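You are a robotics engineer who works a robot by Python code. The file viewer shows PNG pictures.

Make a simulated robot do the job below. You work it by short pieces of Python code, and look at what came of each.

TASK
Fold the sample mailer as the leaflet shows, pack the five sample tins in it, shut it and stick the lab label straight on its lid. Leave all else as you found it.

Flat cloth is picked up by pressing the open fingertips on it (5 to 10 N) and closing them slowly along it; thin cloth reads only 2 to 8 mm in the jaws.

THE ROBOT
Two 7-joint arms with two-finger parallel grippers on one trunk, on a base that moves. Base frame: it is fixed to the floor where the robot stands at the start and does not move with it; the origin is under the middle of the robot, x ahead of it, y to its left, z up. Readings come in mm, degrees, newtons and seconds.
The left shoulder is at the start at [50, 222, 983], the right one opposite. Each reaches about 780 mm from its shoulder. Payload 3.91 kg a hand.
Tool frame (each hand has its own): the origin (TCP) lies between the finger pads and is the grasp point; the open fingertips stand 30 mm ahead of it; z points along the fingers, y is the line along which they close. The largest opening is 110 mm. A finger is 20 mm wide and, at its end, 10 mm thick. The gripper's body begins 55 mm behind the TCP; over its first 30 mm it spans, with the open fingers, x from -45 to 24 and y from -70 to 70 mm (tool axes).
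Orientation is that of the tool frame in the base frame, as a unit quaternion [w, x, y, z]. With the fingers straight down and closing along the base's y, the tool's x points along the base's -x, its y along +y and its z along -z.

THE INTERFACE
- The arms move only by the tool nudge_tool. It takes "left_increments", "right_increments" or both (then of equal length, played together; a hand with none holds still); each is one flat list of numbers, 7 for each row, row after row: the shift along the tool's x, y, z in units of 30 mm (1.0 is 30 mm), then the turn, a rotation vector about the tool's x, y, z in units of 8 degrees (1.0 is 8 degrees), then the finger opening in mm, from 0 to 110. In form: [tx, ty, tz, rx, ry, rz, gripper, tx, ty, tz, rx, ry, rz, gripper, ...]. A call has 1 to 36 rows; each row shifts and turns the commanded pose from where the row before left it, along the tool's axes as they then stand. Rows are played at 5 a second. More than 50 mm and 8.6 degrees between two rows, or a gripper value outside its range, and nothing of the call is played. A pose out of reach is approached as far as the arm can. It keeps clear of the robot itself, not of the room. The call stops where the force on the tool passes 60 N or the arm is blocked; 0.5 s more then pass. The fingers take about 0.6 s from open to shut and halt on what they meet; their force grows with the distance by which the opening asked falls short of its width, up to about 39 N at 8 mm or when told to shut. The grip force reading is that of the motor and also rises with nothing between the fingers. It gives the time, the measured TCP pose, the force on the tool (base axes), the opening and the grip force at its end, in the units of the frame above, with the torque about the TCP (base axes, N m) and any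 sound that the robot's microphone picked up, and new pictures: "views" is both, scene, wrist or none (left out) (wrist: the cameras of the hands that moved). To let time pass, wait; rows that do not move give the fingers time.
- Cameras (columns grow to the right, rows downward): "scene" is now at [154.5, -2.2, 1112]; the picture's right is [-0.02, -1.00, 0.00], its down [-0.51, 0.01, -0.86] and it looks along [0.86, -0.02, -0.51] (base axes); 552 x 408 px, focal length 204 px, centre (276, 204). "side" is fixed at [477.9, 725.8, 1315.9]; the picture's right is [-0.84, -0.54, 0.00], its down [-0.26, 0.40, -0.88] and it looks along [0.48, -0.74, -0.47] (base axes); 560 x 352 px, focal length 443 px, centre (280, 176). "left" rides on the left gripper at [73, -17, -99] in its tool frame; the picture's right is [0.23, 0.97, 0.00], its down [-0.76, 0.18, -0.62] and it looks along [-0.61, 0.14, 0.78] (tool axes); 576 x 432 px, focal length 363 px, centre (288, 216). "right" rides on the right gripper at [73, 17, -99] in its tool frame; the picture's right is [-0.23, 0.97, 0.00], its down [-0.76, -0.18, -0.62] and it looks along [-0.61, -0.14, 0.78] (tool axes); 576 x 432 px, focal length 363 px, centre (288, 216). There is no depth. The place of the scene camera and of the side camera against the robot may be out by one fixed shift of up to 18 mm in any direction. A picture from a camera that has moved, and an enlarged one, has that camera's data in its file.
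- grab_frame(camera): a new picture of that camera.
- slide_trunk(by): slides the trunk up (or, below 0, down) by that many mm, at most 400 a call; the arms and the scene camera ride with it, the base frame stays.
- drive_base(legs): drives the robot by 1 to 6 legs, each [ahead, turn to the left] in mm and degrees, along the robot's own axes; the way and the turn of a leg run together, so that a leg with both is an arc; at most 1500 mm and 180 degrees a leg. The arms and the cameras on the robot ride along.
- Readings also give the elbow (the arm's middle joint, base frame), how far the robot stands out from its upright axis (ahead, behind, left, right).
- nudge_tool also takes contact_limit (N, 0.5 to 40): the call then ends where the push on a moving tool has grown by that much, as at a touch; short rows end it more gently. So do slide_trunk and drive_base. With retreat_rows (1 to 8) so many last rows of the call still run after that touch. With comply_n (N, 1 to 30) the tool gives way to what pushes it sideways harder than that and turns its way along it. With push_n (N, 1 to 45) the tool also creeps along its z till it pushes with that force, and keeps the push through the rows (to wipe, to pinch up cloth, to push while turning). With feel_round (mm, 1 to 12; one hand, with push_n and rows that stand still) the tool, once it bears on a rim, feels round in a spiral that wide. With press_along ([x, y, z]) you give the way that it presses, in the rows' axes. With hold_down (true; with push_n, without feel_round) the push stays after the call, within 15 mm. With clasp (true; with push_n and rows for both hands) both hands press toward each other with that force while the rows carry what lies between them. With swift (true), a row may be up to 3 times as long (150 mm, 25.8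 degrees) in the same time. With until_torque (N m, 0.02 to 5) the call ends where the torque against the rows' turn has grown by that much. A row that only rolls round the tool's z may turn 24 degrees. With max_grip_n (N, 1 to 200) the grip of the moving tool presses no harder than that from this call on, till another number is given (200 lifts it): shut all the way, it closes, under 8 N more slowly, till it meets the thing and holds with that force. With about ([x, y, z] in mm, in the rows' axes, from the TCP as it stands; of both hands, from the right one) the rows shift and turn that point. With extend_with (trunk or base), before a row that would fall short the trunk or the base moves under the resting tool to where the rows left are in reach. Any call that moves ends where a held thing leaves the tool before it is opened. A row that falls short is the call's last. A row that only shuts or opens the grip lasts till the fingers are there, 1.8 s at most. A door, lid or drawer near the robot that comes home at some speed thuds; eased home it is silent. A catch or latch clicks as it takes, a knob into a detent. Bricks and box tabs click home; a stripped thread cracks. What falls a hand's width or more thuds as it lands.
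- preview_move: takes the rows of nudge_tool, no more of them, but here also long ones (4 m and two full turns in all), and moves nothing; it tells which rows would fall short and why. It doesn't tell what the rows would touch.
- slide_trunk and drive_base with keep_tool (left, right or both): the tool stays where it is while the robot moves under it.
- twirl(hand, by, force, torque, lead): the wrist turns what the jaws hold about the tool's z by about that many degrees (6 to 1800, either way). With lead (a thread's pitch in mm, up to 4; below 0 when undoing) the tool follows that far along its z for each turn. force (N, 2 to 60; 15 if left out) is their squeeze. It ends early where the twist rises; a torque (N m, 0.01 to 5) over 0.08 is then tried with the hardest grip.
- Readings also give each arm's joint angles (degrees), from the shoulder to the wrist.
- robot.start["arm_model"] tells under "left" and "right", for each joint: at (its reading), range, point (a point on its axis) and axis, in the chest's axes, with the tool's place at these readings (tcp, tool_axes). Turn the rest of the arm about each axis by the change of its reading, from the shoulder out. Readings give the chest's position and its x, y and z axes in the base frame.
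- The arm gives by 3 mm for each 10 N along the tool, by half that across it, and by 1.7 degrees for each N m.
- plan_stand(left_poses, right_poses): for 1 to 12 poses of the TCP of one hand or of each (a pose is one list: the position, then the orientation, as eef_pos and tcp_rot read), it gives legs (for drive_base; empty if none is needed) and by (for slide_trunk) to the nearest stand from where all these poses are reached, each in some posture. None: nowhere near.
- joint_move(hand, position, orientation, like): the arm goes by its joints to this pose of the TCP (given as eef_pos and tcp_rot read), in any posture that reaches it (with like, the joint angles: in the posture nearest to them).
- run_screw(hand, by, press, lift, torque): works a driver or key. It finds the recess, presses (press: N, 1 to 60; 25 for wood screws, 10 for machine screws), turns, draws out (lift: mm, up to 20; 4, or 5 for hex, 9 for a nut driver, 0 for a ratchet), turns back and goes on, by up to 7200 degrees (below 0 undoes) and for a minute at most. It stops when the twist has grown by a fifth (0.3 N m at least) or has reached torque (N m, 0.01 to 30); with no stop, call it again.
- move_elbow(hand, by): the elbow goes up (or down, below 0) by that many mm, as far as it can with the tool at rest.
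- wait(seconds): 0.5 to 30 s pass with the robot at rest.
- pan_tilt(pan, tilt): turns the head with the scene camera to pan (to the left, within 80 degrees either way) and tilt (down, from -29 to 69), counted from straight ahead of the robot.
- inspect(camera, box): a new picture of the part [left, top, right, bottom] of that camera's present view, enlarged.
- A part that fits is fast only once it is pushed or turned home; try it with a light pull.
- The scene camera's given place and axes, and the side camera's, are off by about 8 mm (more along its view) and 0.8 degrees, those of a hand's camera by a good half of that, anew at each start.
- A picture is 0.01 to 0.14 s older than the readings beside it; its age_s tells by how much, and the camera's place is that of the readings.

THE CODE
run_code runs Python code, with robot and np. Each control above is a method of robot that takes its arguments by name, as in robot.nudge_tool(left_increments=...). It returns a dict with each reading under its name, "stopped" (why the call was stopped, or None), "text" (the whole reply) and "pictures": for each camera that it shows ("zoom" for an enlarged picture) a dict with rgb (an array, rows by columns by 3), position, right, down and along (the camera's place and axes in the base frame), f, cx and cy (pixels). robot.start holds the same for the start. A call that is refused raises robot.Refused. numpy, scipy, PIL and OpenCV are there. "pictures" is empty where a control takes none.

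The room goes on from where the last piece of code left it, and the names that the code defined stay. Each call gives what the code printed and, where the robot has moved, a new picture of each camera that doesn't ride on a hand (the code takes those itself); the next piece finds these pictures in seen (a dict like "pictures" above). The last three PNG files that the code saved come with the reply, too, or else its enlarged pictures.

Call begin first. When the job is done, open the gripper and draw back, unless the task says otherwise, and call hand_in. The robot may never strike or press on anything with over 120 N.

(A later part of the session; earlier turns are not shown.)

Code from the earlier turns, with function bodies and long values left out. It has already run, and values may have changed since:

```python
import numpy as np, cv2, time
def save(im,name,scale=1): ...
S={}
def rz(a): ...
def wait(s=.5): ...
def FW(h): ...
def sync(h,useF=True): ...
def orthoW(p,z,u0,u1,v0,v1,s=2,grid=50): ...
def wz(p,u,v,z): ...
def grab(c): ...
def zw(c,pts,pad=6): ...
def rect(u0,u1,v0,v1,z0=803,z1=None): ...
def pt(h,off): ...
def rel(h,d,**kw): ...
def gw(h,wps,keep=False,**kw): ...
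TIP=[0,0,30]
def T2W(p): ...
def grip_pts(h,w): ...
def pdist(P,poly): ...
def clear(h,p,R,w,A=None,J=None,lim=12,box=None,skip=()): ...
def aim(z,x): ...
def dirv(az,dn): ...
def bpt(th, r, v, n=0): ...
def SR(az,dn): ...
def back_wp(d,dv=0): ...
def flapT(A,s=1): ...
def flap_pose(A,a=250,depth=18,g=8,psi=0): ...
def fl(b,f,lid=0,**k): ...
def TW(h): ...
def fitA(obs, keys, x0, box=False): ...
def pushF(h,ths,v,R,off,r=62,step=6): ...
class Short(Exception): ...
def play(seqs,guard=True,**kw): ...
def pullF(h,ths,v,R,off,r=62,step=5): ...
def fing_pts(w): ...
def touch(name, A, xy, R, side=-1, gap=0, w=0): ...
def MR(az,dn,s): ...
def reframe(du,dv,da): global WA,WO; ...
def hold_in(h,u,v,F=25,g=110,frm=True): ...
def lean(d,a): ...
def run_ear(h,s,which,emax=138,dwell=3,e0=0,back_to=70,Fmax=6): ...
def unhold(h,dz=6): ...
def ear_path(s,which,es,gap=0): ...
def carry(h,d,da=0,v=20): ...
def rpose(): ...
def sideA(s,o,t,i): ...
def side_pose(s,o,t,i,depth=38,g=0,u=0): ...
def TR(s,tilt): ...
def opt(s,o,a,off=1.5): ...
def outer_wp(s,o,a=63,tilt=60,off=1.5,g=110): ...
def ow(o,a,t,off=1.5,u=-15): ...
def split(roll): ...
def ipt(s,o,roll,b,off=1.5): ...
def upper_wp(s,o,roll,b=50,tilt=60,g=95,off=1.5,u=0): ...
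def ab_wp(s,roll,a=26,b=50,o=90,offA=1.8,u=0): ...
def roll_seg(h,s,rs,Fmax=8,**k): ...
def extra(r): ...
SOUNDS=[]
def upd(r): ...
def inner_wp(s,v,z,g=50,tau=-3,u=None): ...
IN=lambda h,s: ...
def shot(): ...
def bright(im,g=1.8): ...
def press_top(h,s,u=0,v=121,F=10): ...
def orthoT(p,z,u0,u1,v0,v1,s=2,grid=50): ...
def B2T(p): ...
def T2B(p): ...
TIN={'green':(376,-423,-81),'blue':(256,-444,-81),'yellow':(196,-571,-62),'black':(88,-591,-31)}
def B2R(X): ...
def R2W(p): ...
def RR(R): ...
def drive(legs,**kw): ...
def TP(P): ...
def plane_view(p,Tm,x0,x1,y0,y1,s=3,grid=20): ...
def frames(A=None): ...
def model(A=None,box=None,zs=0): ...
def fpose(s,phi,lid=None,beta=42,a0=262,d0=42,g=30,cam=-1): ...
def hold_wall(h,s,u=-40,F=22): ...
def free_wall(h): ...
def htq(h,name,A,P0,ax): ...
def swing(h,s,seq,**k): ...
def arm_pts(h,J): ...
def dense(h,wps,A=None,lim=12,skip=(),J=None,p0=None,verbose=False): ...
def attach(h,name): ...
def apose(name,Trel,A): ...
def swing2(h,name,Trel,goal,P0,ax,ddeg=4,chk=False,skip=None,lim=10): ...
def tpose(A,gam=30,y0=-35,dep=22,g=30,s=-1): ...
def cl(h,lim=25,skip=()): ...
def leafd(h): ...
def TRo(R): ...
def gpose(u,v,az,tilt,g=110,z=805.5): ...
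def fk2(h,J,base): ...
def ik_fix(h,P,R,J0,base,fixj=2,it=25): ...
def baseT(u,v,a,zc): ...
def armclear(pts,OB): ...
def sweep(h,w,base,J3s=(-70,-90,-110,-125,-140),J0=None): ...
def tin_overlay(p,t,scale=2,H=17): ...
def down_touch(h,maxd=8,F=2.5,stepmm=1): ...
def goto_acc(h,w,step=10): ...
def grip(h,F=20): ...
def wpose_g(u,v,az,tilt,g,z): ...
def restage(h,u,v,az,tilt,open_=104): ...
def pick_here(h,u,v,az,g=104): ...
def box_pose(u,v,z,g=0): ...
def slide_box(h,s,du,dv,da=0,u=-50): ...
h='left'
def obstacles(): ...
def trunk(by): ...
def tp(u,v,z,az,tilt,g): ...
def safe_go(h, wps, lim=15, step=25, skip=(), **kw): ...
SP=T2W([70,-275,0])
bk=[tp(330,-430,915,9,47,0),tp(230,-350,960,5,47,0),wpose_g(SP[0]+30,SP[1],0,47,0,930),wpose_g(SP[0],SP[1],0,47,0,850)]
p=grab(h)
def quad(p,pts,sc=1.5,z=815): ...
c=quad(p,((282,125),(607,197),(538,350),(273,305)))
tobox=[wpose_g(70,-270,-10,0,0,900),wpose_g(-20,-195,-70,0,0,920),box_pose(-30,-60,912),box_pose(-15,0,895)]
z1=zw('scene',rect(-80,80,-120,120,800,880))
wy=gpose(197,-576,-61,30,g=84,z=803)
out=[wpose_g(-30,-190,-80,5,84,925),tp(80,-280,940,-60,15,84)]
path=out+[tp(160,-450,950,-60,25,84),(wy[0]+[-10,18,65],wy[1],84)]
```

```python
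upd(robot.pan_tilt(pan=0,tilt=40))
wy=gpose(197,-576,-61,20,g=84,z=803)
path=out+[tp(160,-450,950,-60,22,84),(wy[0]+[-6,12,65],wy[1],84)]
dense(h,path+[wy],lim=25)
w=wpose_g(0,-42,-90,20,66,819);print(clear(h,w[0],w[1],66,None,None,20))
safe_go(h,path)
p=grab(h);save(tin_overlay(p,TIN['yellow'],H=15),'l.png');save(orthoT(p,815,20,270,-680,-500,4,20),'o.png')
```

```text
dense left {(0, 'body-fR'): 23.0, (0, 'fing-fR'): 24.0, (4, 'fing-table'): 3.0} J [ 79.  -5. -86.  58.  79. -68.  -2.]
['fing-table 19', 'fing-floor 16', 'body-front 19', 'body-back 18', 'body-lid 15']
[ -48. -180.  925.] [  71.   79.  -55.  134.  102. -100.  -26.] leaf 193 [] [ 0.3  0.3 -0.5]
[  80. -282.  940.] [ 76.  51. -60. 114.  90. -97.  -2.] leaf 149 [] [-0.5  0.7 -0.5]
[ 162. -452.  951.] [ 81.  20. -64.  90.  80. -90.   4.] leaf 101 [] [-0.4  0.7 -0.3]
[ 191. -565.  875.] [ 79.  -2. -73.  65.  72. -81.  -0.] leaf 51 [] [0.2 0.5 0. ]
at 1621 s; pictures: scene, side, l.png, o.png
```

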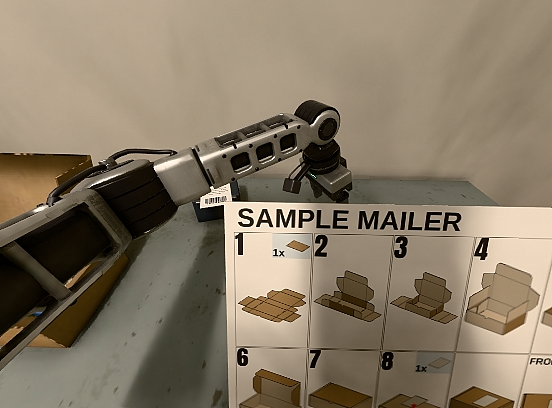

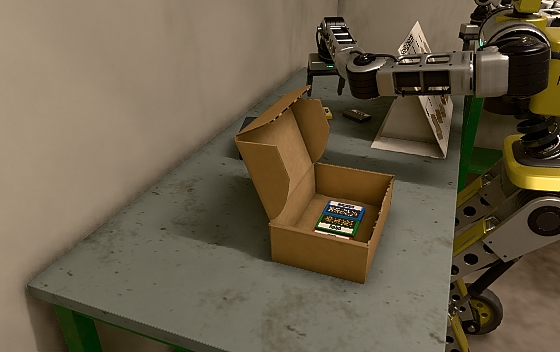

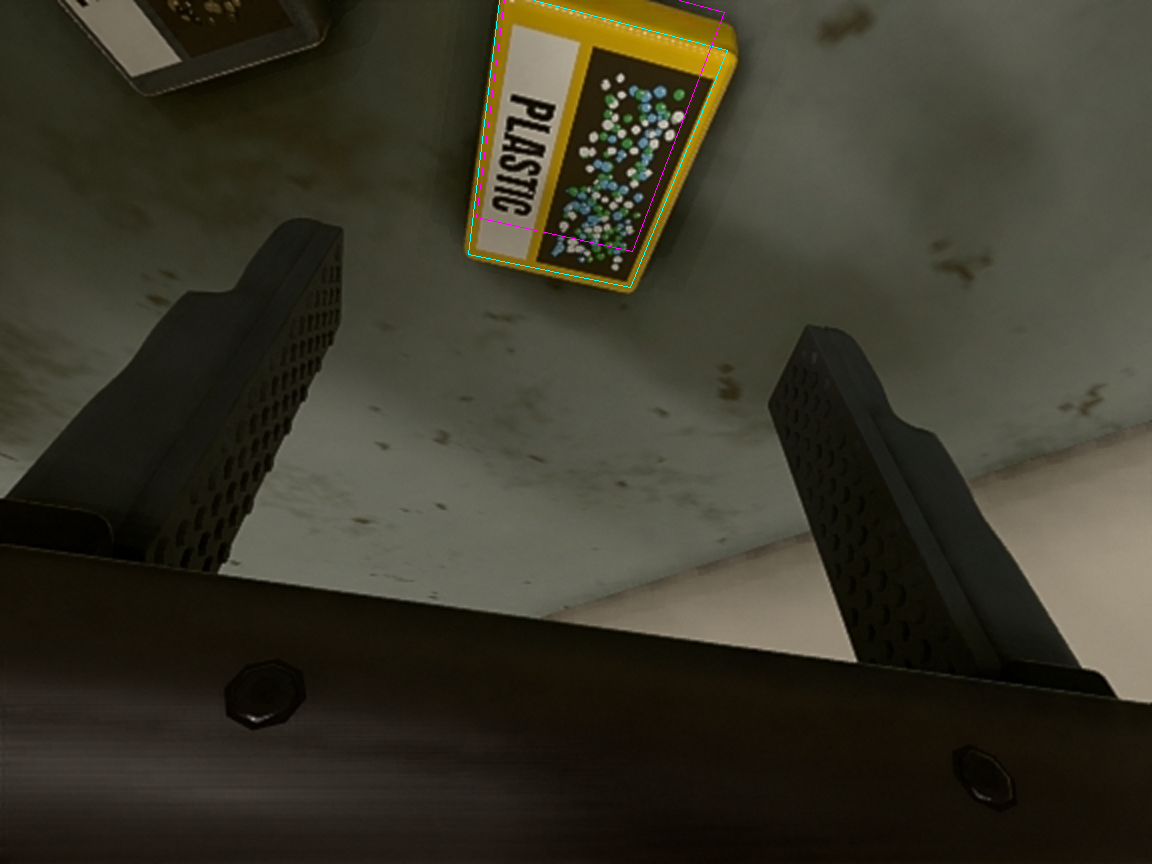

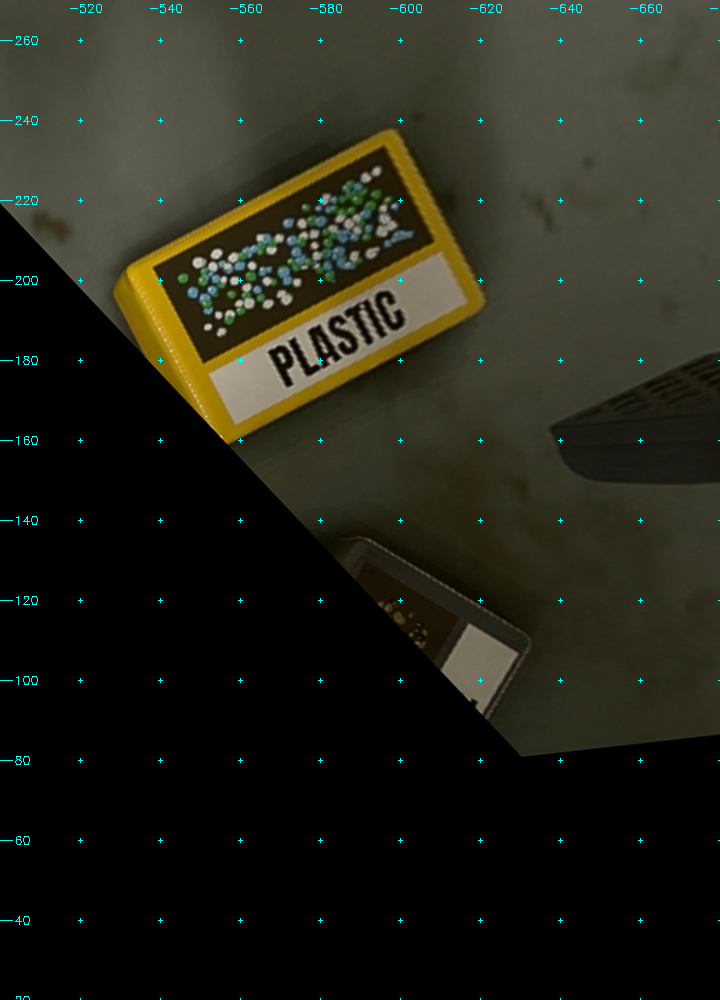

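```python
TIN['black']=(90.7,-591.4,-31)
wy=gpose(198.5,-576.5,-62,20,g=74,z=802.5)
goto_acc(h,(wy[0]+[0,0,25],wy[1],74),15);print(leafd(h),FW(h));print(goto_acc(h,wy,6),FW(h),leafd(h))
grip(h);rel(h,[-3,6,35],quiet=True,step=12);print(S[h+'_width'])
back=[tp(160,-460,940,-60,22,0),tp(80,-280,940,-60,20,0),wpose_g(-25,-195,-85,20,0,925),wpose_g(-25,-50,-90,20,0,915),wpose_g(0,-42,-90,20,0,870)]
dense(h,[(w[0],w[1],52) for w in back+[wpose_g(0,-42,-90,20,0,819)]],lim=14)
safe_go(h,back)
print(goto_acc(h,wpose_g(0,-42,-90,20,0,826)))
down_touch(h,12,F=2.5)
gw(h,[(None,None,70)]*4,keep=True,quiet=True,max_grip_n=200)
gw(h,[wpose_g(0,-42,-90,20,70,865),wpose_g(-30,-20,-90,10,70,915)],quiet=True,step=15)
save(grab(h)['rgb'],'l.png',1.5)
```

```text
50 [ 0.5 -0.3  0.3]
[-1.8 -1.6 -0.1] [-0.5 -0.1 -0.5] 55
grip w 51.1 18.3 [ 0.2  0.5 -0.1]
51.1
dense left {} J [ 61.  93. -73. 102. 109. -76. -87.]
[ 160. -459.  940.] [ 80.  19. -66.  91.  79. -89.   5.] leaf 94 [] [-0.3 -0.6 -0.3]
[  77. -281.  938.] [ 73.  54. -56. 117.  91. -92.  -4.] leaf 156 [] [-0.2  0.  -0.4]
[ -44. -187.  929.] [ 61.  88. -49. 130. 111. -86. -44.] leaf 218 [] [-0.1  0.2 -0.6]
[-45. -43. 918.] [ 57. 100. -53. 108. 116. -90. -82.] leaf 215 [] [-0.3  0.9  0. ]
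[-20. -33. 877.] [ 54.  94. -56. 102. 112. -86. -84.] leaf 215 [] [-0.9 -0.2  0.1]
[ 1.3 -0.2 -0.1]
touch at [  0.5 -43.7 821.6] [ 0.5 -0.4  2.7]
at 1655 s; pictures: scene, side, l.png
```

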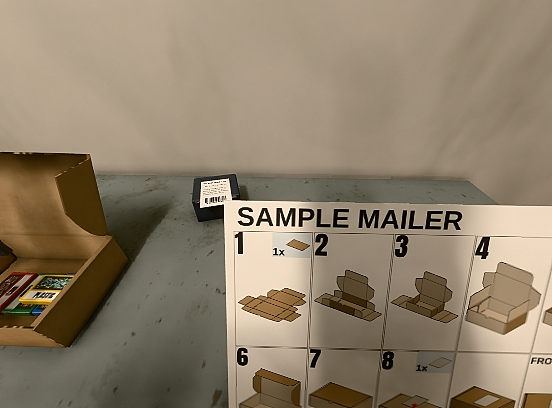

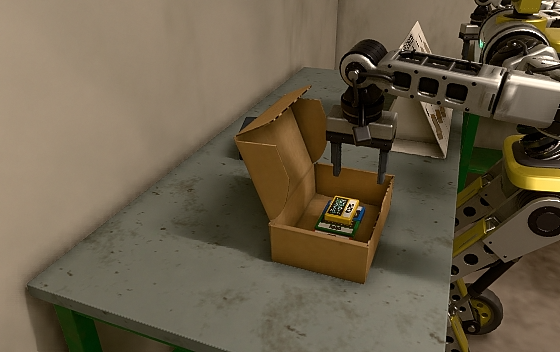

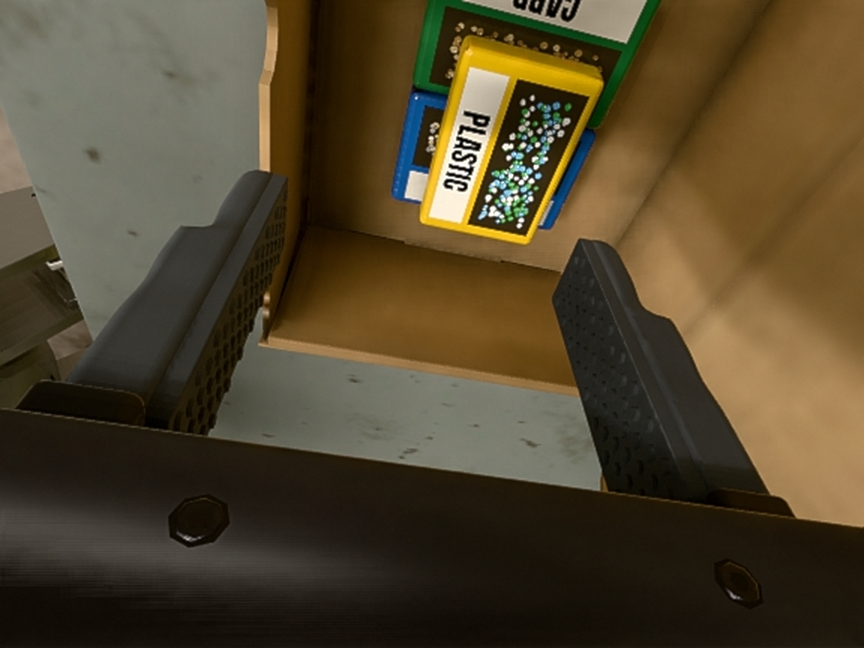

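```python
wk=gpose(90.7,-591.4,-121,32,g=100,z=803)
path=[wpose_g(-30,-190,-80,5,84,925),tp(80,-300,940,-75,20,100),tp(130,-470,935,-105,32,100),(wk[0]+[10,16,60],wk[1],100)]
dense(h,path+[wk],lim=25,verbose=True)
safe_go(h,path,lim=25)
p=grab(h);save(tin_overlay(p,TIN['black'],H=15),'l.png')
```

```text
0 [ -30. -188.  956.] [  66.   78.  -48.  134.  102. -102.  -26.]
1 [  93. -302.  968.] [ 88.  54. -74. 112. 101. -85. -19.]
2 [ 147. -468.  960.] [ 85.  22. -75.  82. 108. -81. -49.]
3 [ 118. -577.  894.] [ 79.   2. -78.  68. 103. -81. -61.]
4 [ 108. -593.  834.] [ 73.  -0. -80.  65.  98. -76. -63.]
dense left {(0, 'fing-fR'): 24.0, (4, 'fing-table'): 3.0, (4, 'fing-leafback'): 33.0} J [ 73.  -0. -80.  65.  98. -76. -63.]
[ -49. -179.  924.] [  64.   78.  -47.  134.  101. -102.  -26.] leaf 190 [] [0.9 0.2 0.2]
[  81. -298.  940.] [ 70.  48. -52. 112.  93. -97. -18.] leaf 157 [] [ 0.3 -0.5  1.6]
Traceback (most recent call last):
  File "code186", line 5, in <module>
    safe_go(h,path,lim=25)
    ~~~~~~~^^^^^^^^^^^^^^^
  File "code175", line 11, in safe_go
    if c: raise RuntimeError('arm close %s'%c)
          ^^^^^^^^^^^^^^^^^^^^^^^^^^^^^^^^^^^^
RuntimeError: arm close ['arm-fR 19']
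at 1664 s; pictures: scene, side
```

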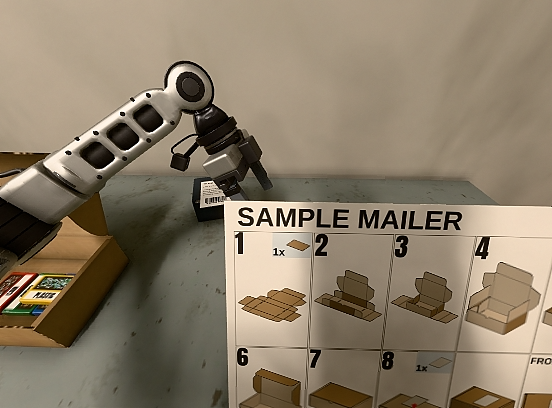

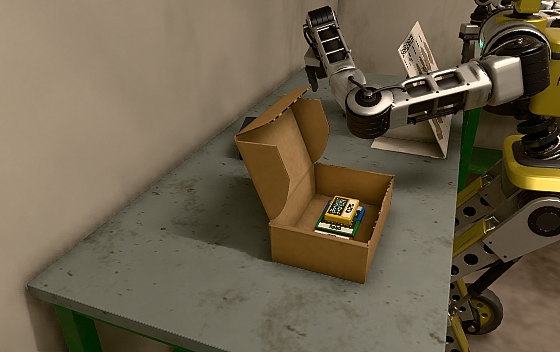

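```python
def elbow(h,by):
    r=upd(robot.move_elbow(hand=h,by=float(by)));sync(h,False);print('elbow',np.round(B2T(S[h+'_elbow'])),np.round(S[h+'_joint angles']),leafd(h),cl(h,40))
print(np.round(B2T(S[h+'_elbow'])))
elbow(h,90)
safe_go(h,path[2:],lim=25)
p=grab(h);save(tin_overlay(p,TIN['black'],H=15),'l.png')
```

```text
[ -41. -113. 1007.]
elbow [ -46.  -81. 1100.] [ 93.  34. -85.  94. 110. -74. -39.] 137 []
[ 132. -470.  933.] [ 89.  23. -82.  81. 113. -77. -51.] leaf 131 [] [-0.2 -0.9 -0.2]
[  99. -575.  868.] [ 83.   3. -85.  68. 110. -76. -63.] leaf 68 [] [-0.2 -0.4  0.6]
at 1668 s; pictures: scene, side, l.png
```

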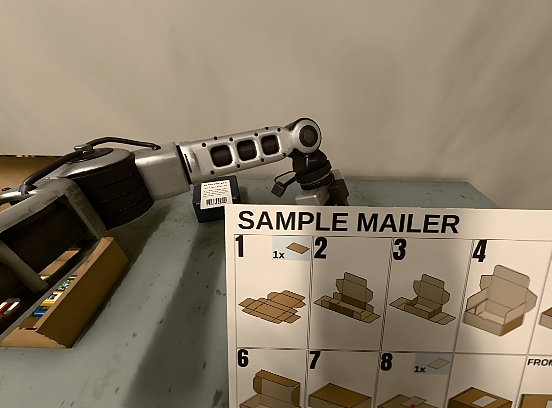

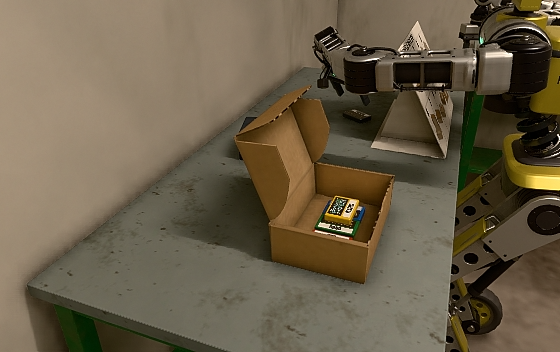

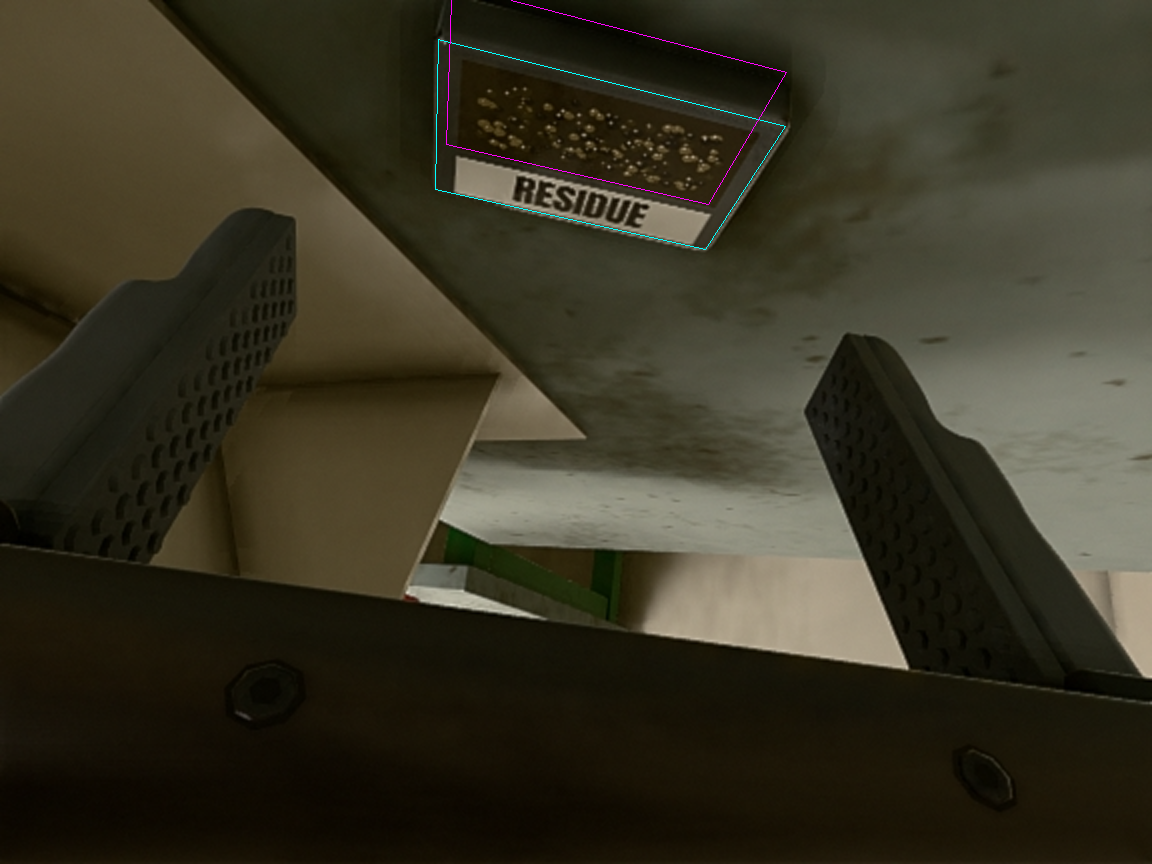

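```python
wk=gpose(90.7,-591.4,-121,32,g=100,z=802.5)
goto_acc(h,(wk[0]+[3,5,22],wk[1],100),12);print(leafd(h),FW(h));print(goto_acc(h,wk,6),FW(h),leafd(h))
grip(h);rel(h,[8,12,35],quiet=True,step=12);print(S[h+'_width'])
bk=[tp(130,-490,920,-105,32,0),tp(100,-350,930,-55,32,0),wpose_g(SP[0],SP[1],-10,32,0,900),wpose_g(SP[0],SP[1],-10,32,0,850)]
dense(h,[(w[0],w[1],80) for w in bk+[wpose_g(SP[0],SP[1],-10,32,0,803),wpose_g(SP[0],SP[1],-10,0,0,803)]],lim=25,verbose=True)
safe_go(h,bk)
```

```text
64 [-0.2  0.  -0.3]
[-0.2 -2.4  2.1] [0.2 0.1 0.4] 68
grip w 77.3 18.3 [-0.6 -0.3 -0.3]
77.3
0 [ 147. -488.  945.] [ 83.  19. -75.  80. 105. -80. -48.]
1 [ 106. -349.  955.] [ 82.  53. -74. 120.  86. -69.   9.]
2 [  74. -285.  931.] [ 82.  60. -79. 137.  61. -81.  65.]
3 [  74. -285.  881.] [ 75.  60. -84. 136.  50. -76.  67.]
4 [  74. -285.  834.] [ 66.  60. -86. 134.  41. -73.  68.]
5 [  86. -287.  833.] [ 77.  46. -86. 110.  80. -88.  51.]
dense left {(4, 'fing-table'): 3.0, (5, 'fing-table'): 2.0} J [ 77.  46. -86. 110.  80. -88.  51.]
[ 132. -491.  920.] [ 86.  20. -80.  80. 109. -77. -50.] leaf 116 [] [-0.8 -0.5 -0.3]
[ 102. -352.  929.] [ 91.  54. -84. 120.  89. -63.   9.] leaf 110 [] [ 1.2 -0.9 -0.1]
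[  74. -275.  907.] [ 90.  61. -87. 137.  63. -78.  66.] leaf 85 [] [0.4 0.2 0.5]
[  72. -278.  855.] [ 82.  61. -91. 137.  52. -74.  69.] leaf 80 [] [ 0.4 -0.6  1.1]
at 1687 s; pictures: scene, side
```

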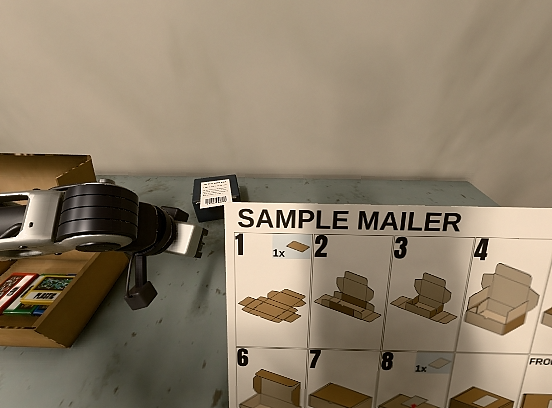

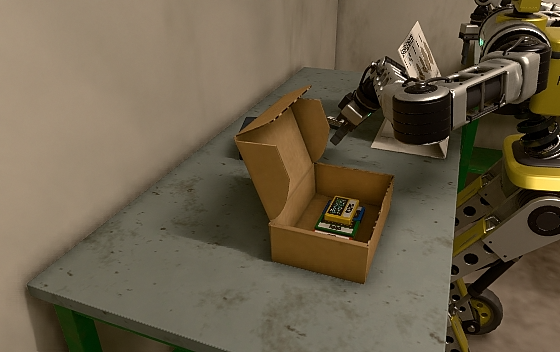

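```python
restage(h,SP[0],SP[1],-10,32);print(cl(h,30))
save(grab(h)['rgb'],'l0.png',1.5)
d=rz(-10)@[2,0,0]
pick_here(h,SP[0]+d[0],SP[1]+d[1],-10)
tobox=[wpose_g(70,-270,-15,0,0,900),wpose_g(-20,-195,-70,0,0,920),box_pose(-30,-50,912),box_pose(-10,30,890)]
safe_go(h,tobox)
gw(h,[box_pose(0,33,855)],quiet=True,step=15);print(goto_acc(h,box_pose(0,33,826),8),FW(h))
down_touch(h,12,F=2.5)
gw(h,[(None,None,92)]*4,keep=True,quiet=True,max_grip_n=200)
gw(h,[box_pose(0,33,865,92),box_pose(-30,40,930,92)],quiet=True,step=15)
save(grab(h)['rgb'],'l.png',1.5)
```

```text
touch at [  89.1 -288.2  806.2] [ 0.2 -2.3  3.6]
['fing-table 13', 'arm-fR 30']
[-1.  -1.   0.5]
grip w 0.0 24.9 [ 0.  -1.4  0.6]
[  52. -260.  902.] [ 92.  51. -85. 115.  94. -95.  47.] leaf 116 [] [ 0.1 -0.8  0.1]
[ -36. -185.  919.] [ 94.  75. -81. 133. 100. -99. -13.] leaf 167 [] [0.3 0.3 0.5]
[-53. -41. 913.] [ 90.  96. -79. 121.  96. -98. -67.] leaf 217 [] [0.5 1.2 0.9]
[-32.  40. 889.] [ 85.  95. -81. 105.  92. -94. -83.] leaf 217 [] [ 0.5  0.3 -0.4]
[ 0.4  1.1 -0.4] [-0.8 -0.3  0.7]
touch at [  0.1  33.1 816.6] [-1.   0.2  4.5]
at 1737 s; pictures: scene, side, l0.png, l.png
```

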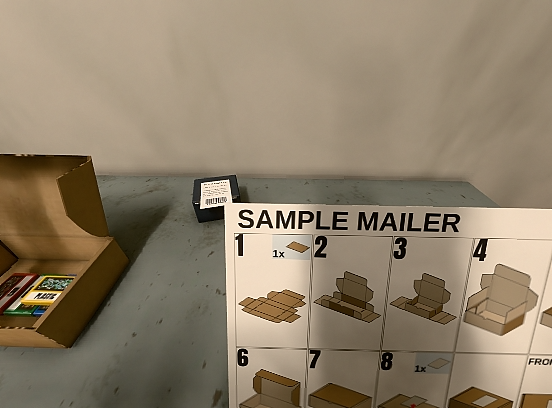

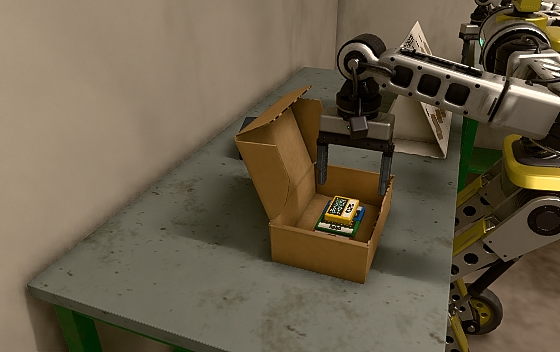

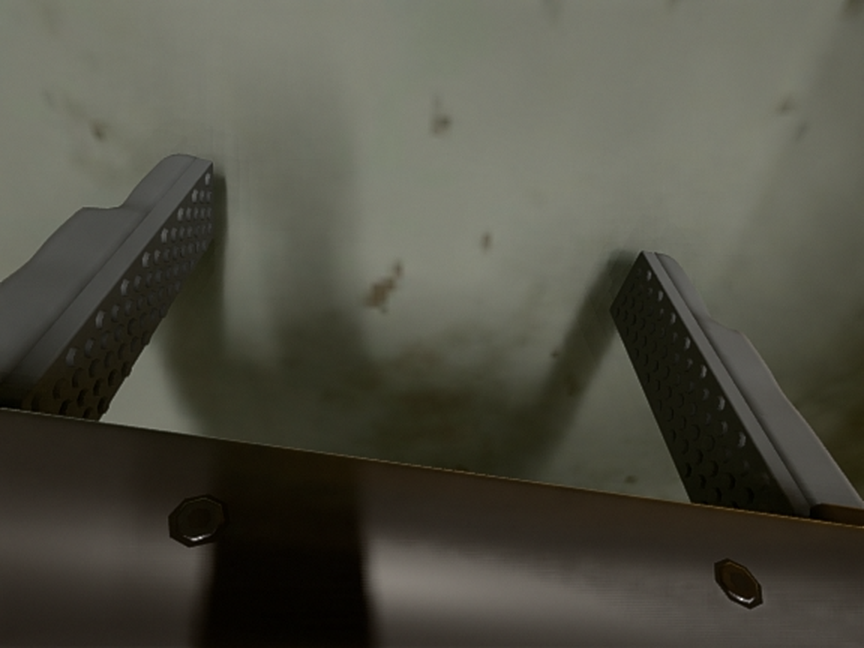

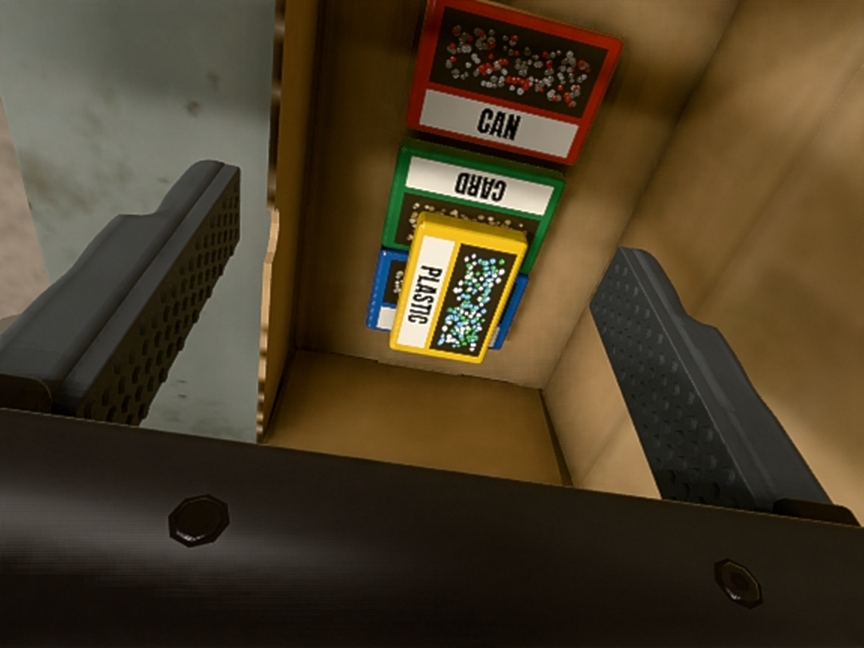

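```python
print(SOUNDS[-3:])
safe_go(h,[wpose_g(-30,-190,-80,5,100,930),tp(70,-290,990,-60,10,100)])
p=grab(h);save(p['rgb'],'l.png',2)
save(orthoT(p,812,-50,400,-750,-200,2,50),'o.png')
```

```text
[(1109.0, 'heard: click, click'), (1204.2, 'heard: click, click')]
[ -50. -183.  933.] [ 84.  80. -68. 135. 103. -98. -26.] leaf 191 [] [-0.9  0.3  1.2]
[  70. -290.  990.] [  91.   47.  -66.  110.   99. -102.    2.] leaf 163 [] [ 0.2 -0.4  0. ]
at 1745 s; pictures: scene, side, l.png, o.png
```

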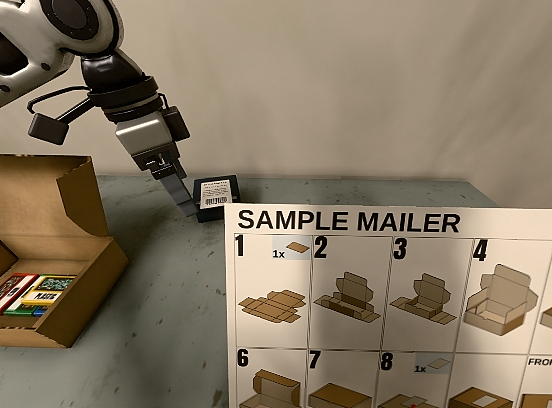

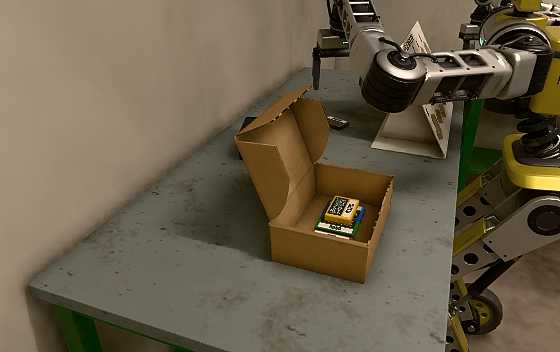

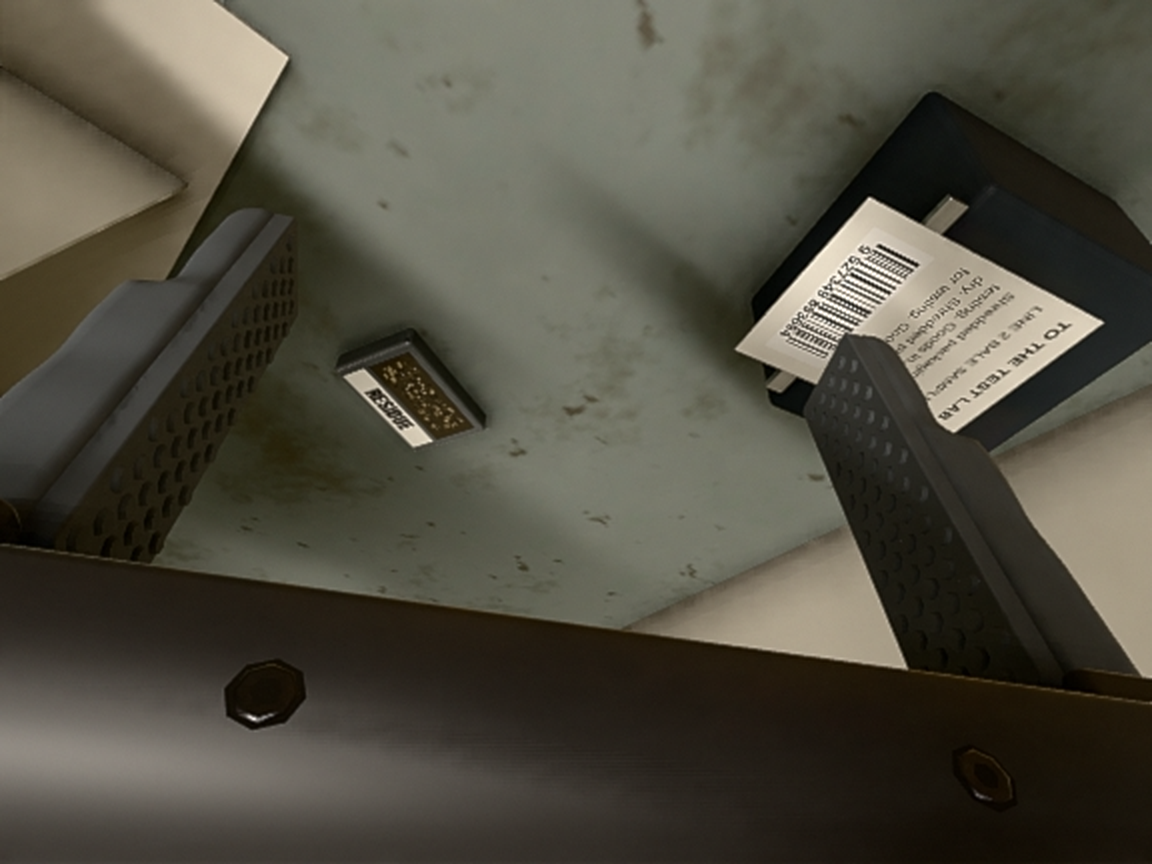

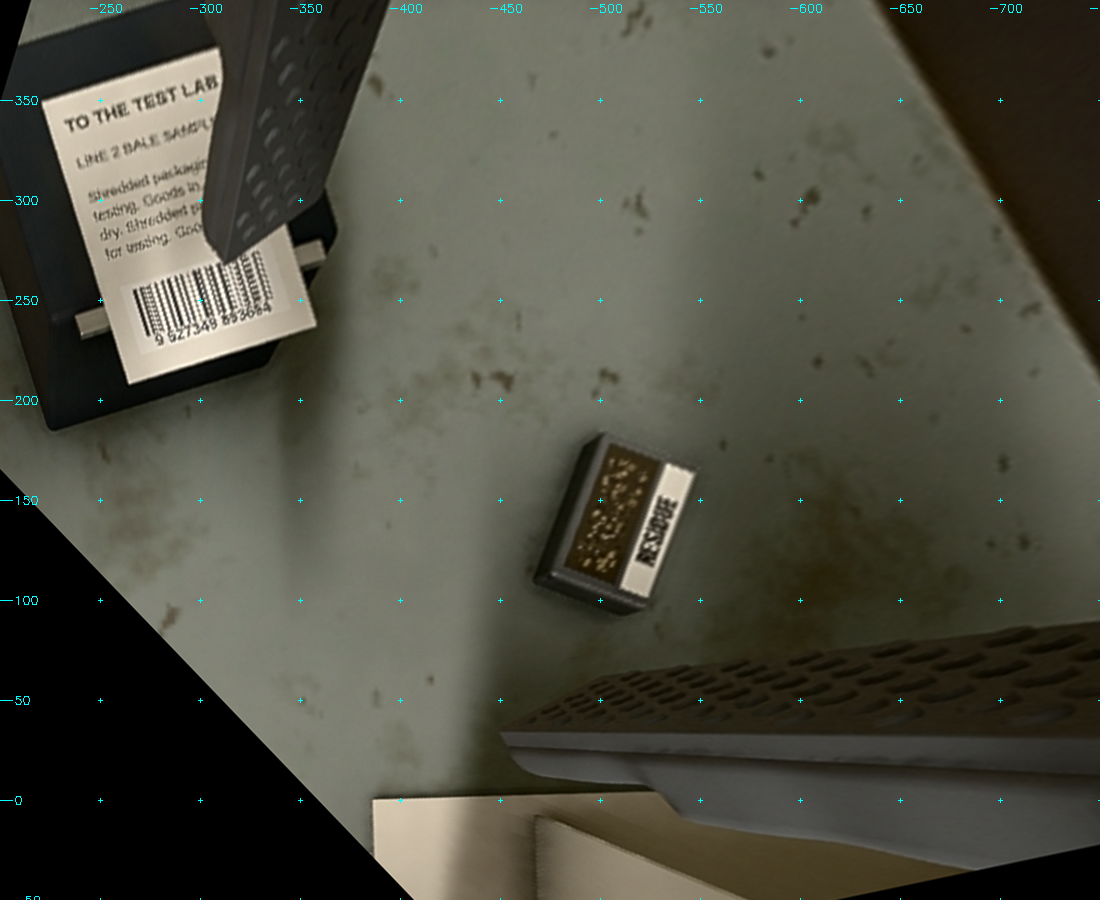

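```python
MISHAP=['black tin slipped out of the fingers ~8 cm above the table, landed flat']
TIN['black']=(139.5,-510.5,-21)
for tl in (10,15,20):
    wk=gpose(139.5,-510.5,-111,tl,g=100,z=803);print(tl,[x[:3] for x in sweep(h,wk,baseT(*rpose()[0][:2],rpose()[1],S['chest position'][2]),J3s=(-60,-80,-100),J0=[75,0,-80,65,98,-76,-63])])
wk=gpose(139.5,-510.5,-111,14,g=100,z=803)
path=[tp(125,-440,930,-100,14,100),(wk[0]+[5,12,50],wk[1],100)]
dense(h,path+[wk],lim=25,verbose=True)
safe_go(h,path,lim=25)
p=grab(h);save(tin_overlay(p,TIN['black'],H=15),'l.png')
```

```text
10 [(-60, 70, 108), (-80, 70, 86), (-100, 65, 95)]
15 [(-60, 79, 97), (-80, 80, 76), (-100, 75, 85)]
20 [(-60, 89, 86), (-80, 90, 66), (-100, 85, 75)]
0 [ 140. -446.  959.] [ 95.  21. -86.  87. 103. -85. -37.]
1 [ 159. -506.  885.] [ 87.   8. -88.  72.  98. -82. -51.]
2 [ 154. -518.  835.] [ 81.   6. -89.  70.  92. -78. -51.]
dense left {(2, 'fing-table'): 3.0} J [ 81.   6. -89.  70.  92. -78. -51.]
[ 123. -441.  930.] [ 85.  19. -71.  86.  92. -95. -36.] leaf 104 [] [ 0.2 -0.8 -0.6]
[ 144. -500.  854.] [ 80.   7. -77.  70.  88. -89. -51.] leaf 79 [] [-0.9 -0.3  0. ]
at 1750 s; pictures: scene, side, l.png
```

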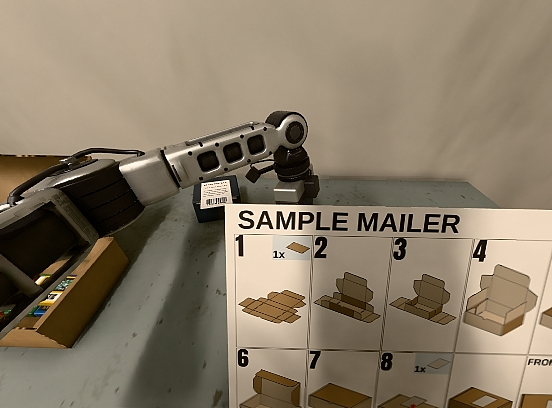

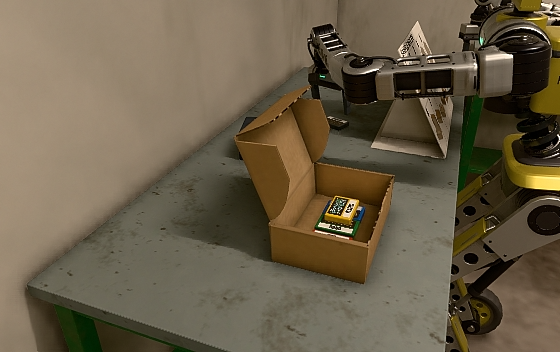

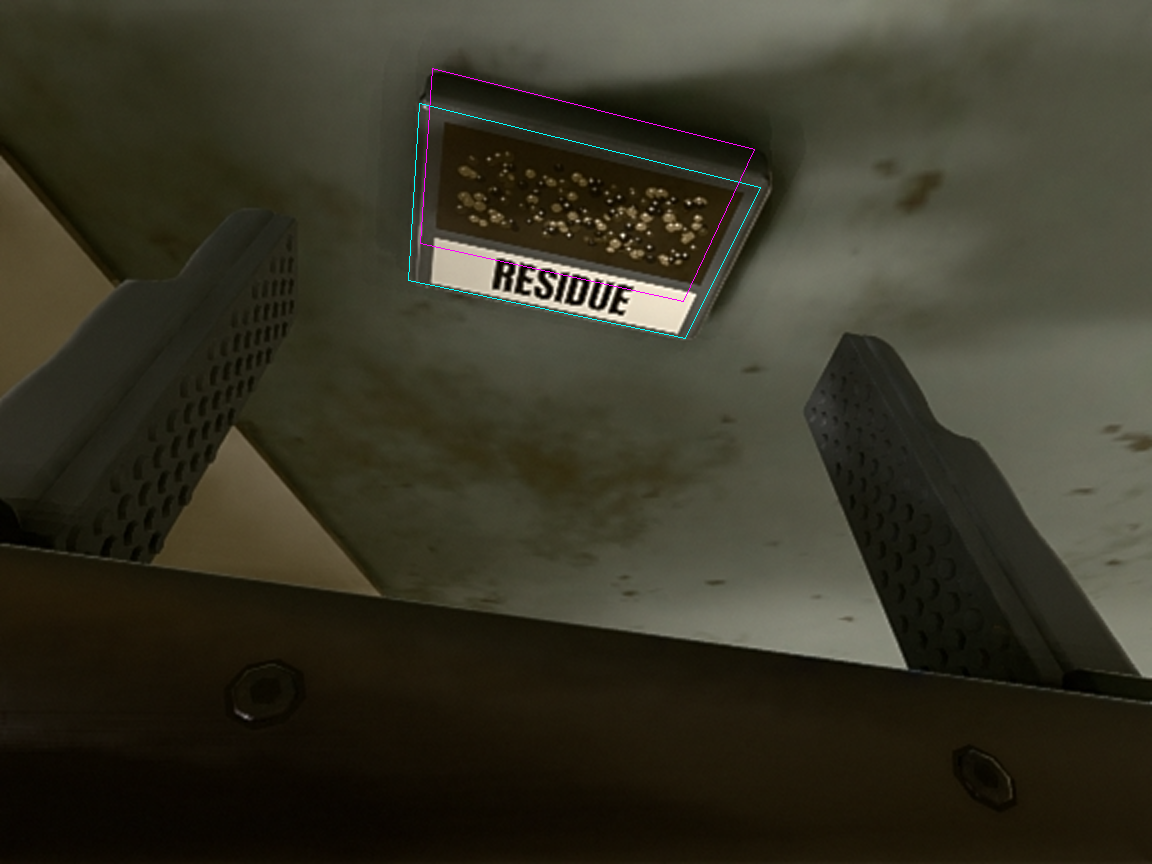

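```python
wk=gpose(141,-511,-111.5,14,g=100,z=804)
goto_acc(h,(wk[0]+[0,0,18],wk[1],100),12);print(goto_acc(h,wk,6),FW(h),leafd(h))
down_touch(h,8,F=2.5);rel(h,[0,0,1.8],quiet=True);print(pt(h,TIP))
grip(h,25);a_=grab(h)['rgb'];rel(h,[0,0,12],quiet=True,step=6);wait(3);print(S[h+'_width'],S[h+'_grip_force'],FW(h));b_=grab(h)['rgb']
save(np.vstack([a_[40:280],b_[40:280]]),'l.png',2)
```

```text
[0.4 1.2 0.4] [-0.6  0.3 -0.2] 78
touch at [ 153.1 -526.4  802.9] [ 1.1 -0.6  3.2]
[ 153.1 -526.4  802.9]
grip w 77.1 22.6 [ 0.4 -0.3 -1.2]
77.1 22.6 [-1.2 -0.2  0.1]
at 1766 s; pictures: scene, side, l.png
```

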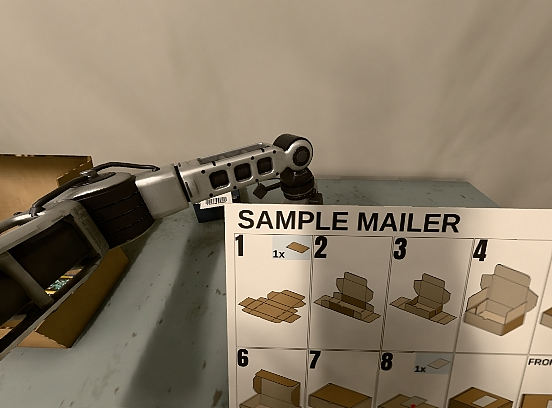

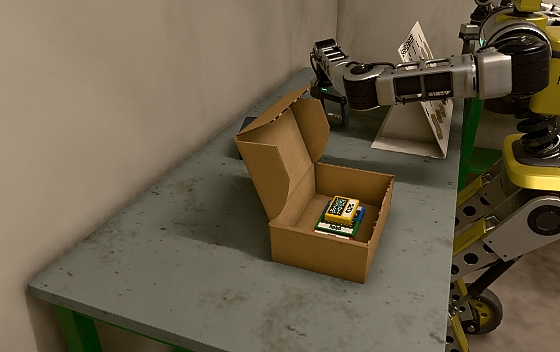

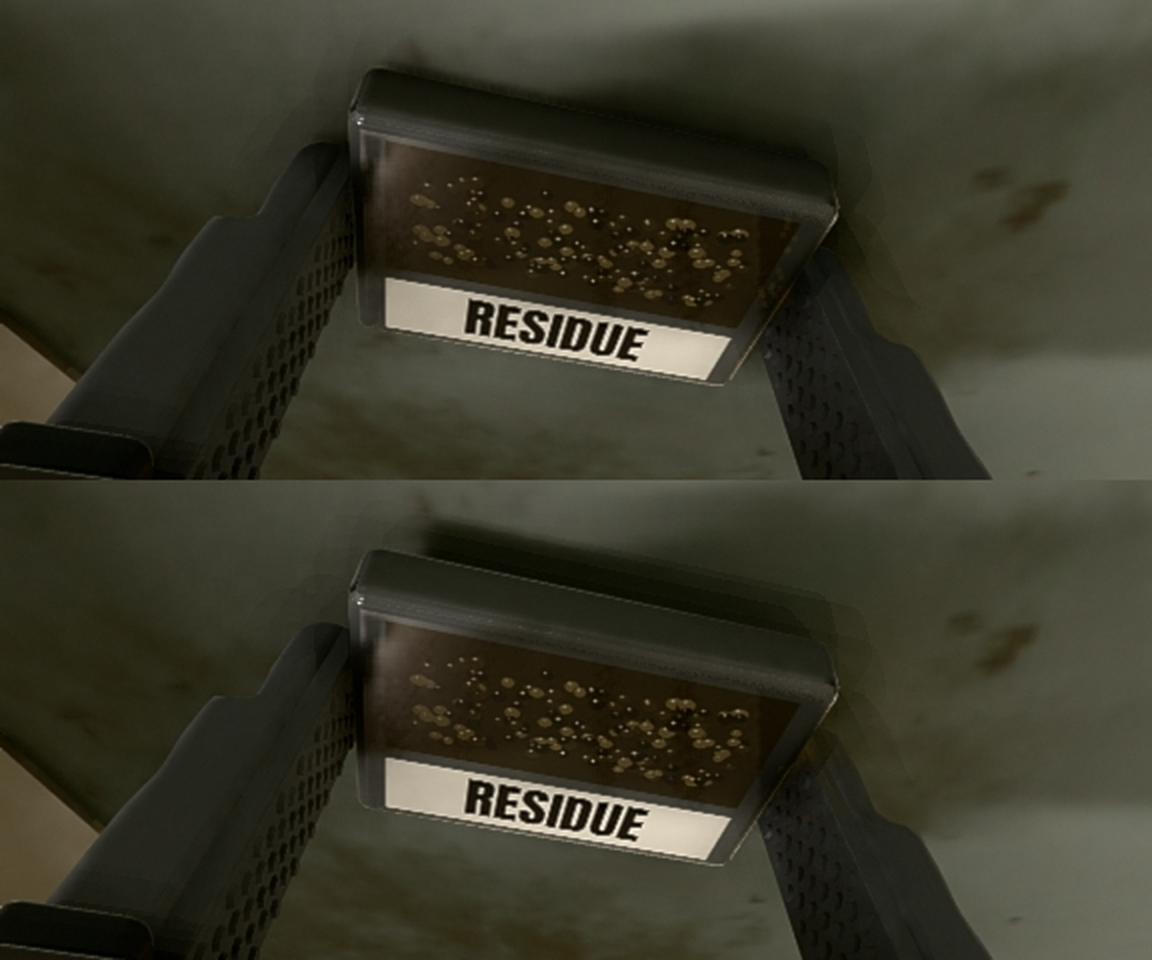

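```python
def held(h,w0):
    if abs(S[h+'_width']-w0)>3: raise RuntimeError('lost it, width %.1f'%S[h+'_width'])
bk=[tp(105,-400,835,-100,14,0),tp(10,-290,845,-90,14,0),wpose_g(-25,-215,-90,14,0,905),wpose_g(-28,-50,-90,14,0,905),wpose_g(-10,30,-90,14,0,885)]
dense(h,[(w[0],w[1],80) for w in bk+[wpose_g(0,33,-90,14,0,819)]],lim=20,verbose=True)
```

```text
0 [ 120. -406.  864.] [ 81.  30. -84.  96.  91. -81. -38.]
1 [  26. -294.  874.] [ 81.  60. -84. 125.  91. -78. -28.]
2 [ -25. -209.  937.] [ 86.  82. -76. 133. 105. -87. -40.]
3 [-28. -44. 937.] [ 74.  99. -69. 113. 108. -91. -77.]
4 [-10.  36. 917.] [ 66.  96. -65.  94. 107. -92. -93.]
5 [ -0.  39. 851.] [ 58.  93. -69.  91. 106. -81. -96.]
dense left {(0, 'fing-table'): 16.0, (3, 'body-fR'): 13.0, (5, 'fing-front'): 20.0, (5, 'fing-table'): 19.0, (5, 'fing-floor'): 16.0, (5, 'body-lid'): 17.0} J [ 58.  93. -69.  91. 106. -81. -96.]
at 1766 s; pictures: none, as the robot has not moved
```

```python
for w in bk:
    safe_go(h,[w],step=15);held(h,77)
gw(h,[wpose_g(0,33,-90,14,0,850)],quiet=True,step=12);print(goto_acc(h,wpose_g(0,33,-90,14,0,824),8),FW(h));held(h,77)
down_touch(h,12,F=2.5)
gw(h,[(None,None,92)]*4,keep=True,quiet=True,max_grip_n=200)
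gw(h,[wpose_g(0,33,-90,14,92,865),box_pose(-30,40,930,92)],quiet=True,step=15)
p=grab(h);save(p['rgb'],'l.png',1.5)
```

```text
[ 105. -399.  835.] [ 75.  29. -77.  96.  86. -86. -38.] leaf 100 [] [0.3 0.8 0. ]
[   9. -291.  845.] [ 70.  58. -72. 125.  88. -84. -28.] leaf 109 [] [-0.5 -0.3 -1.2]
[ -41. -206.  908.] [ 73.  81. -63. 133. 104. -88. -40.] leaf 191 [] [ 1.4  0.2 -0.9]
[-49. -42. 907.] [ 70.  99. -64. 113. 109. -91. -77.] leaf 217 [] [-0.1  0.4 -0.8]
[-31.  39. 889.] [ 67.  96. -65.  94. 106. -92. -93.] leaf 217 [] [ 0.6  0.2 -0.3]
[-0.5 -1.5  0.6] [-0.6  0.5  0.7]
touch at [ -1.4  30.9 819. ] [-0.9  0.2  4.4]
at 1796 s; pictures: scene, side, l.png
```

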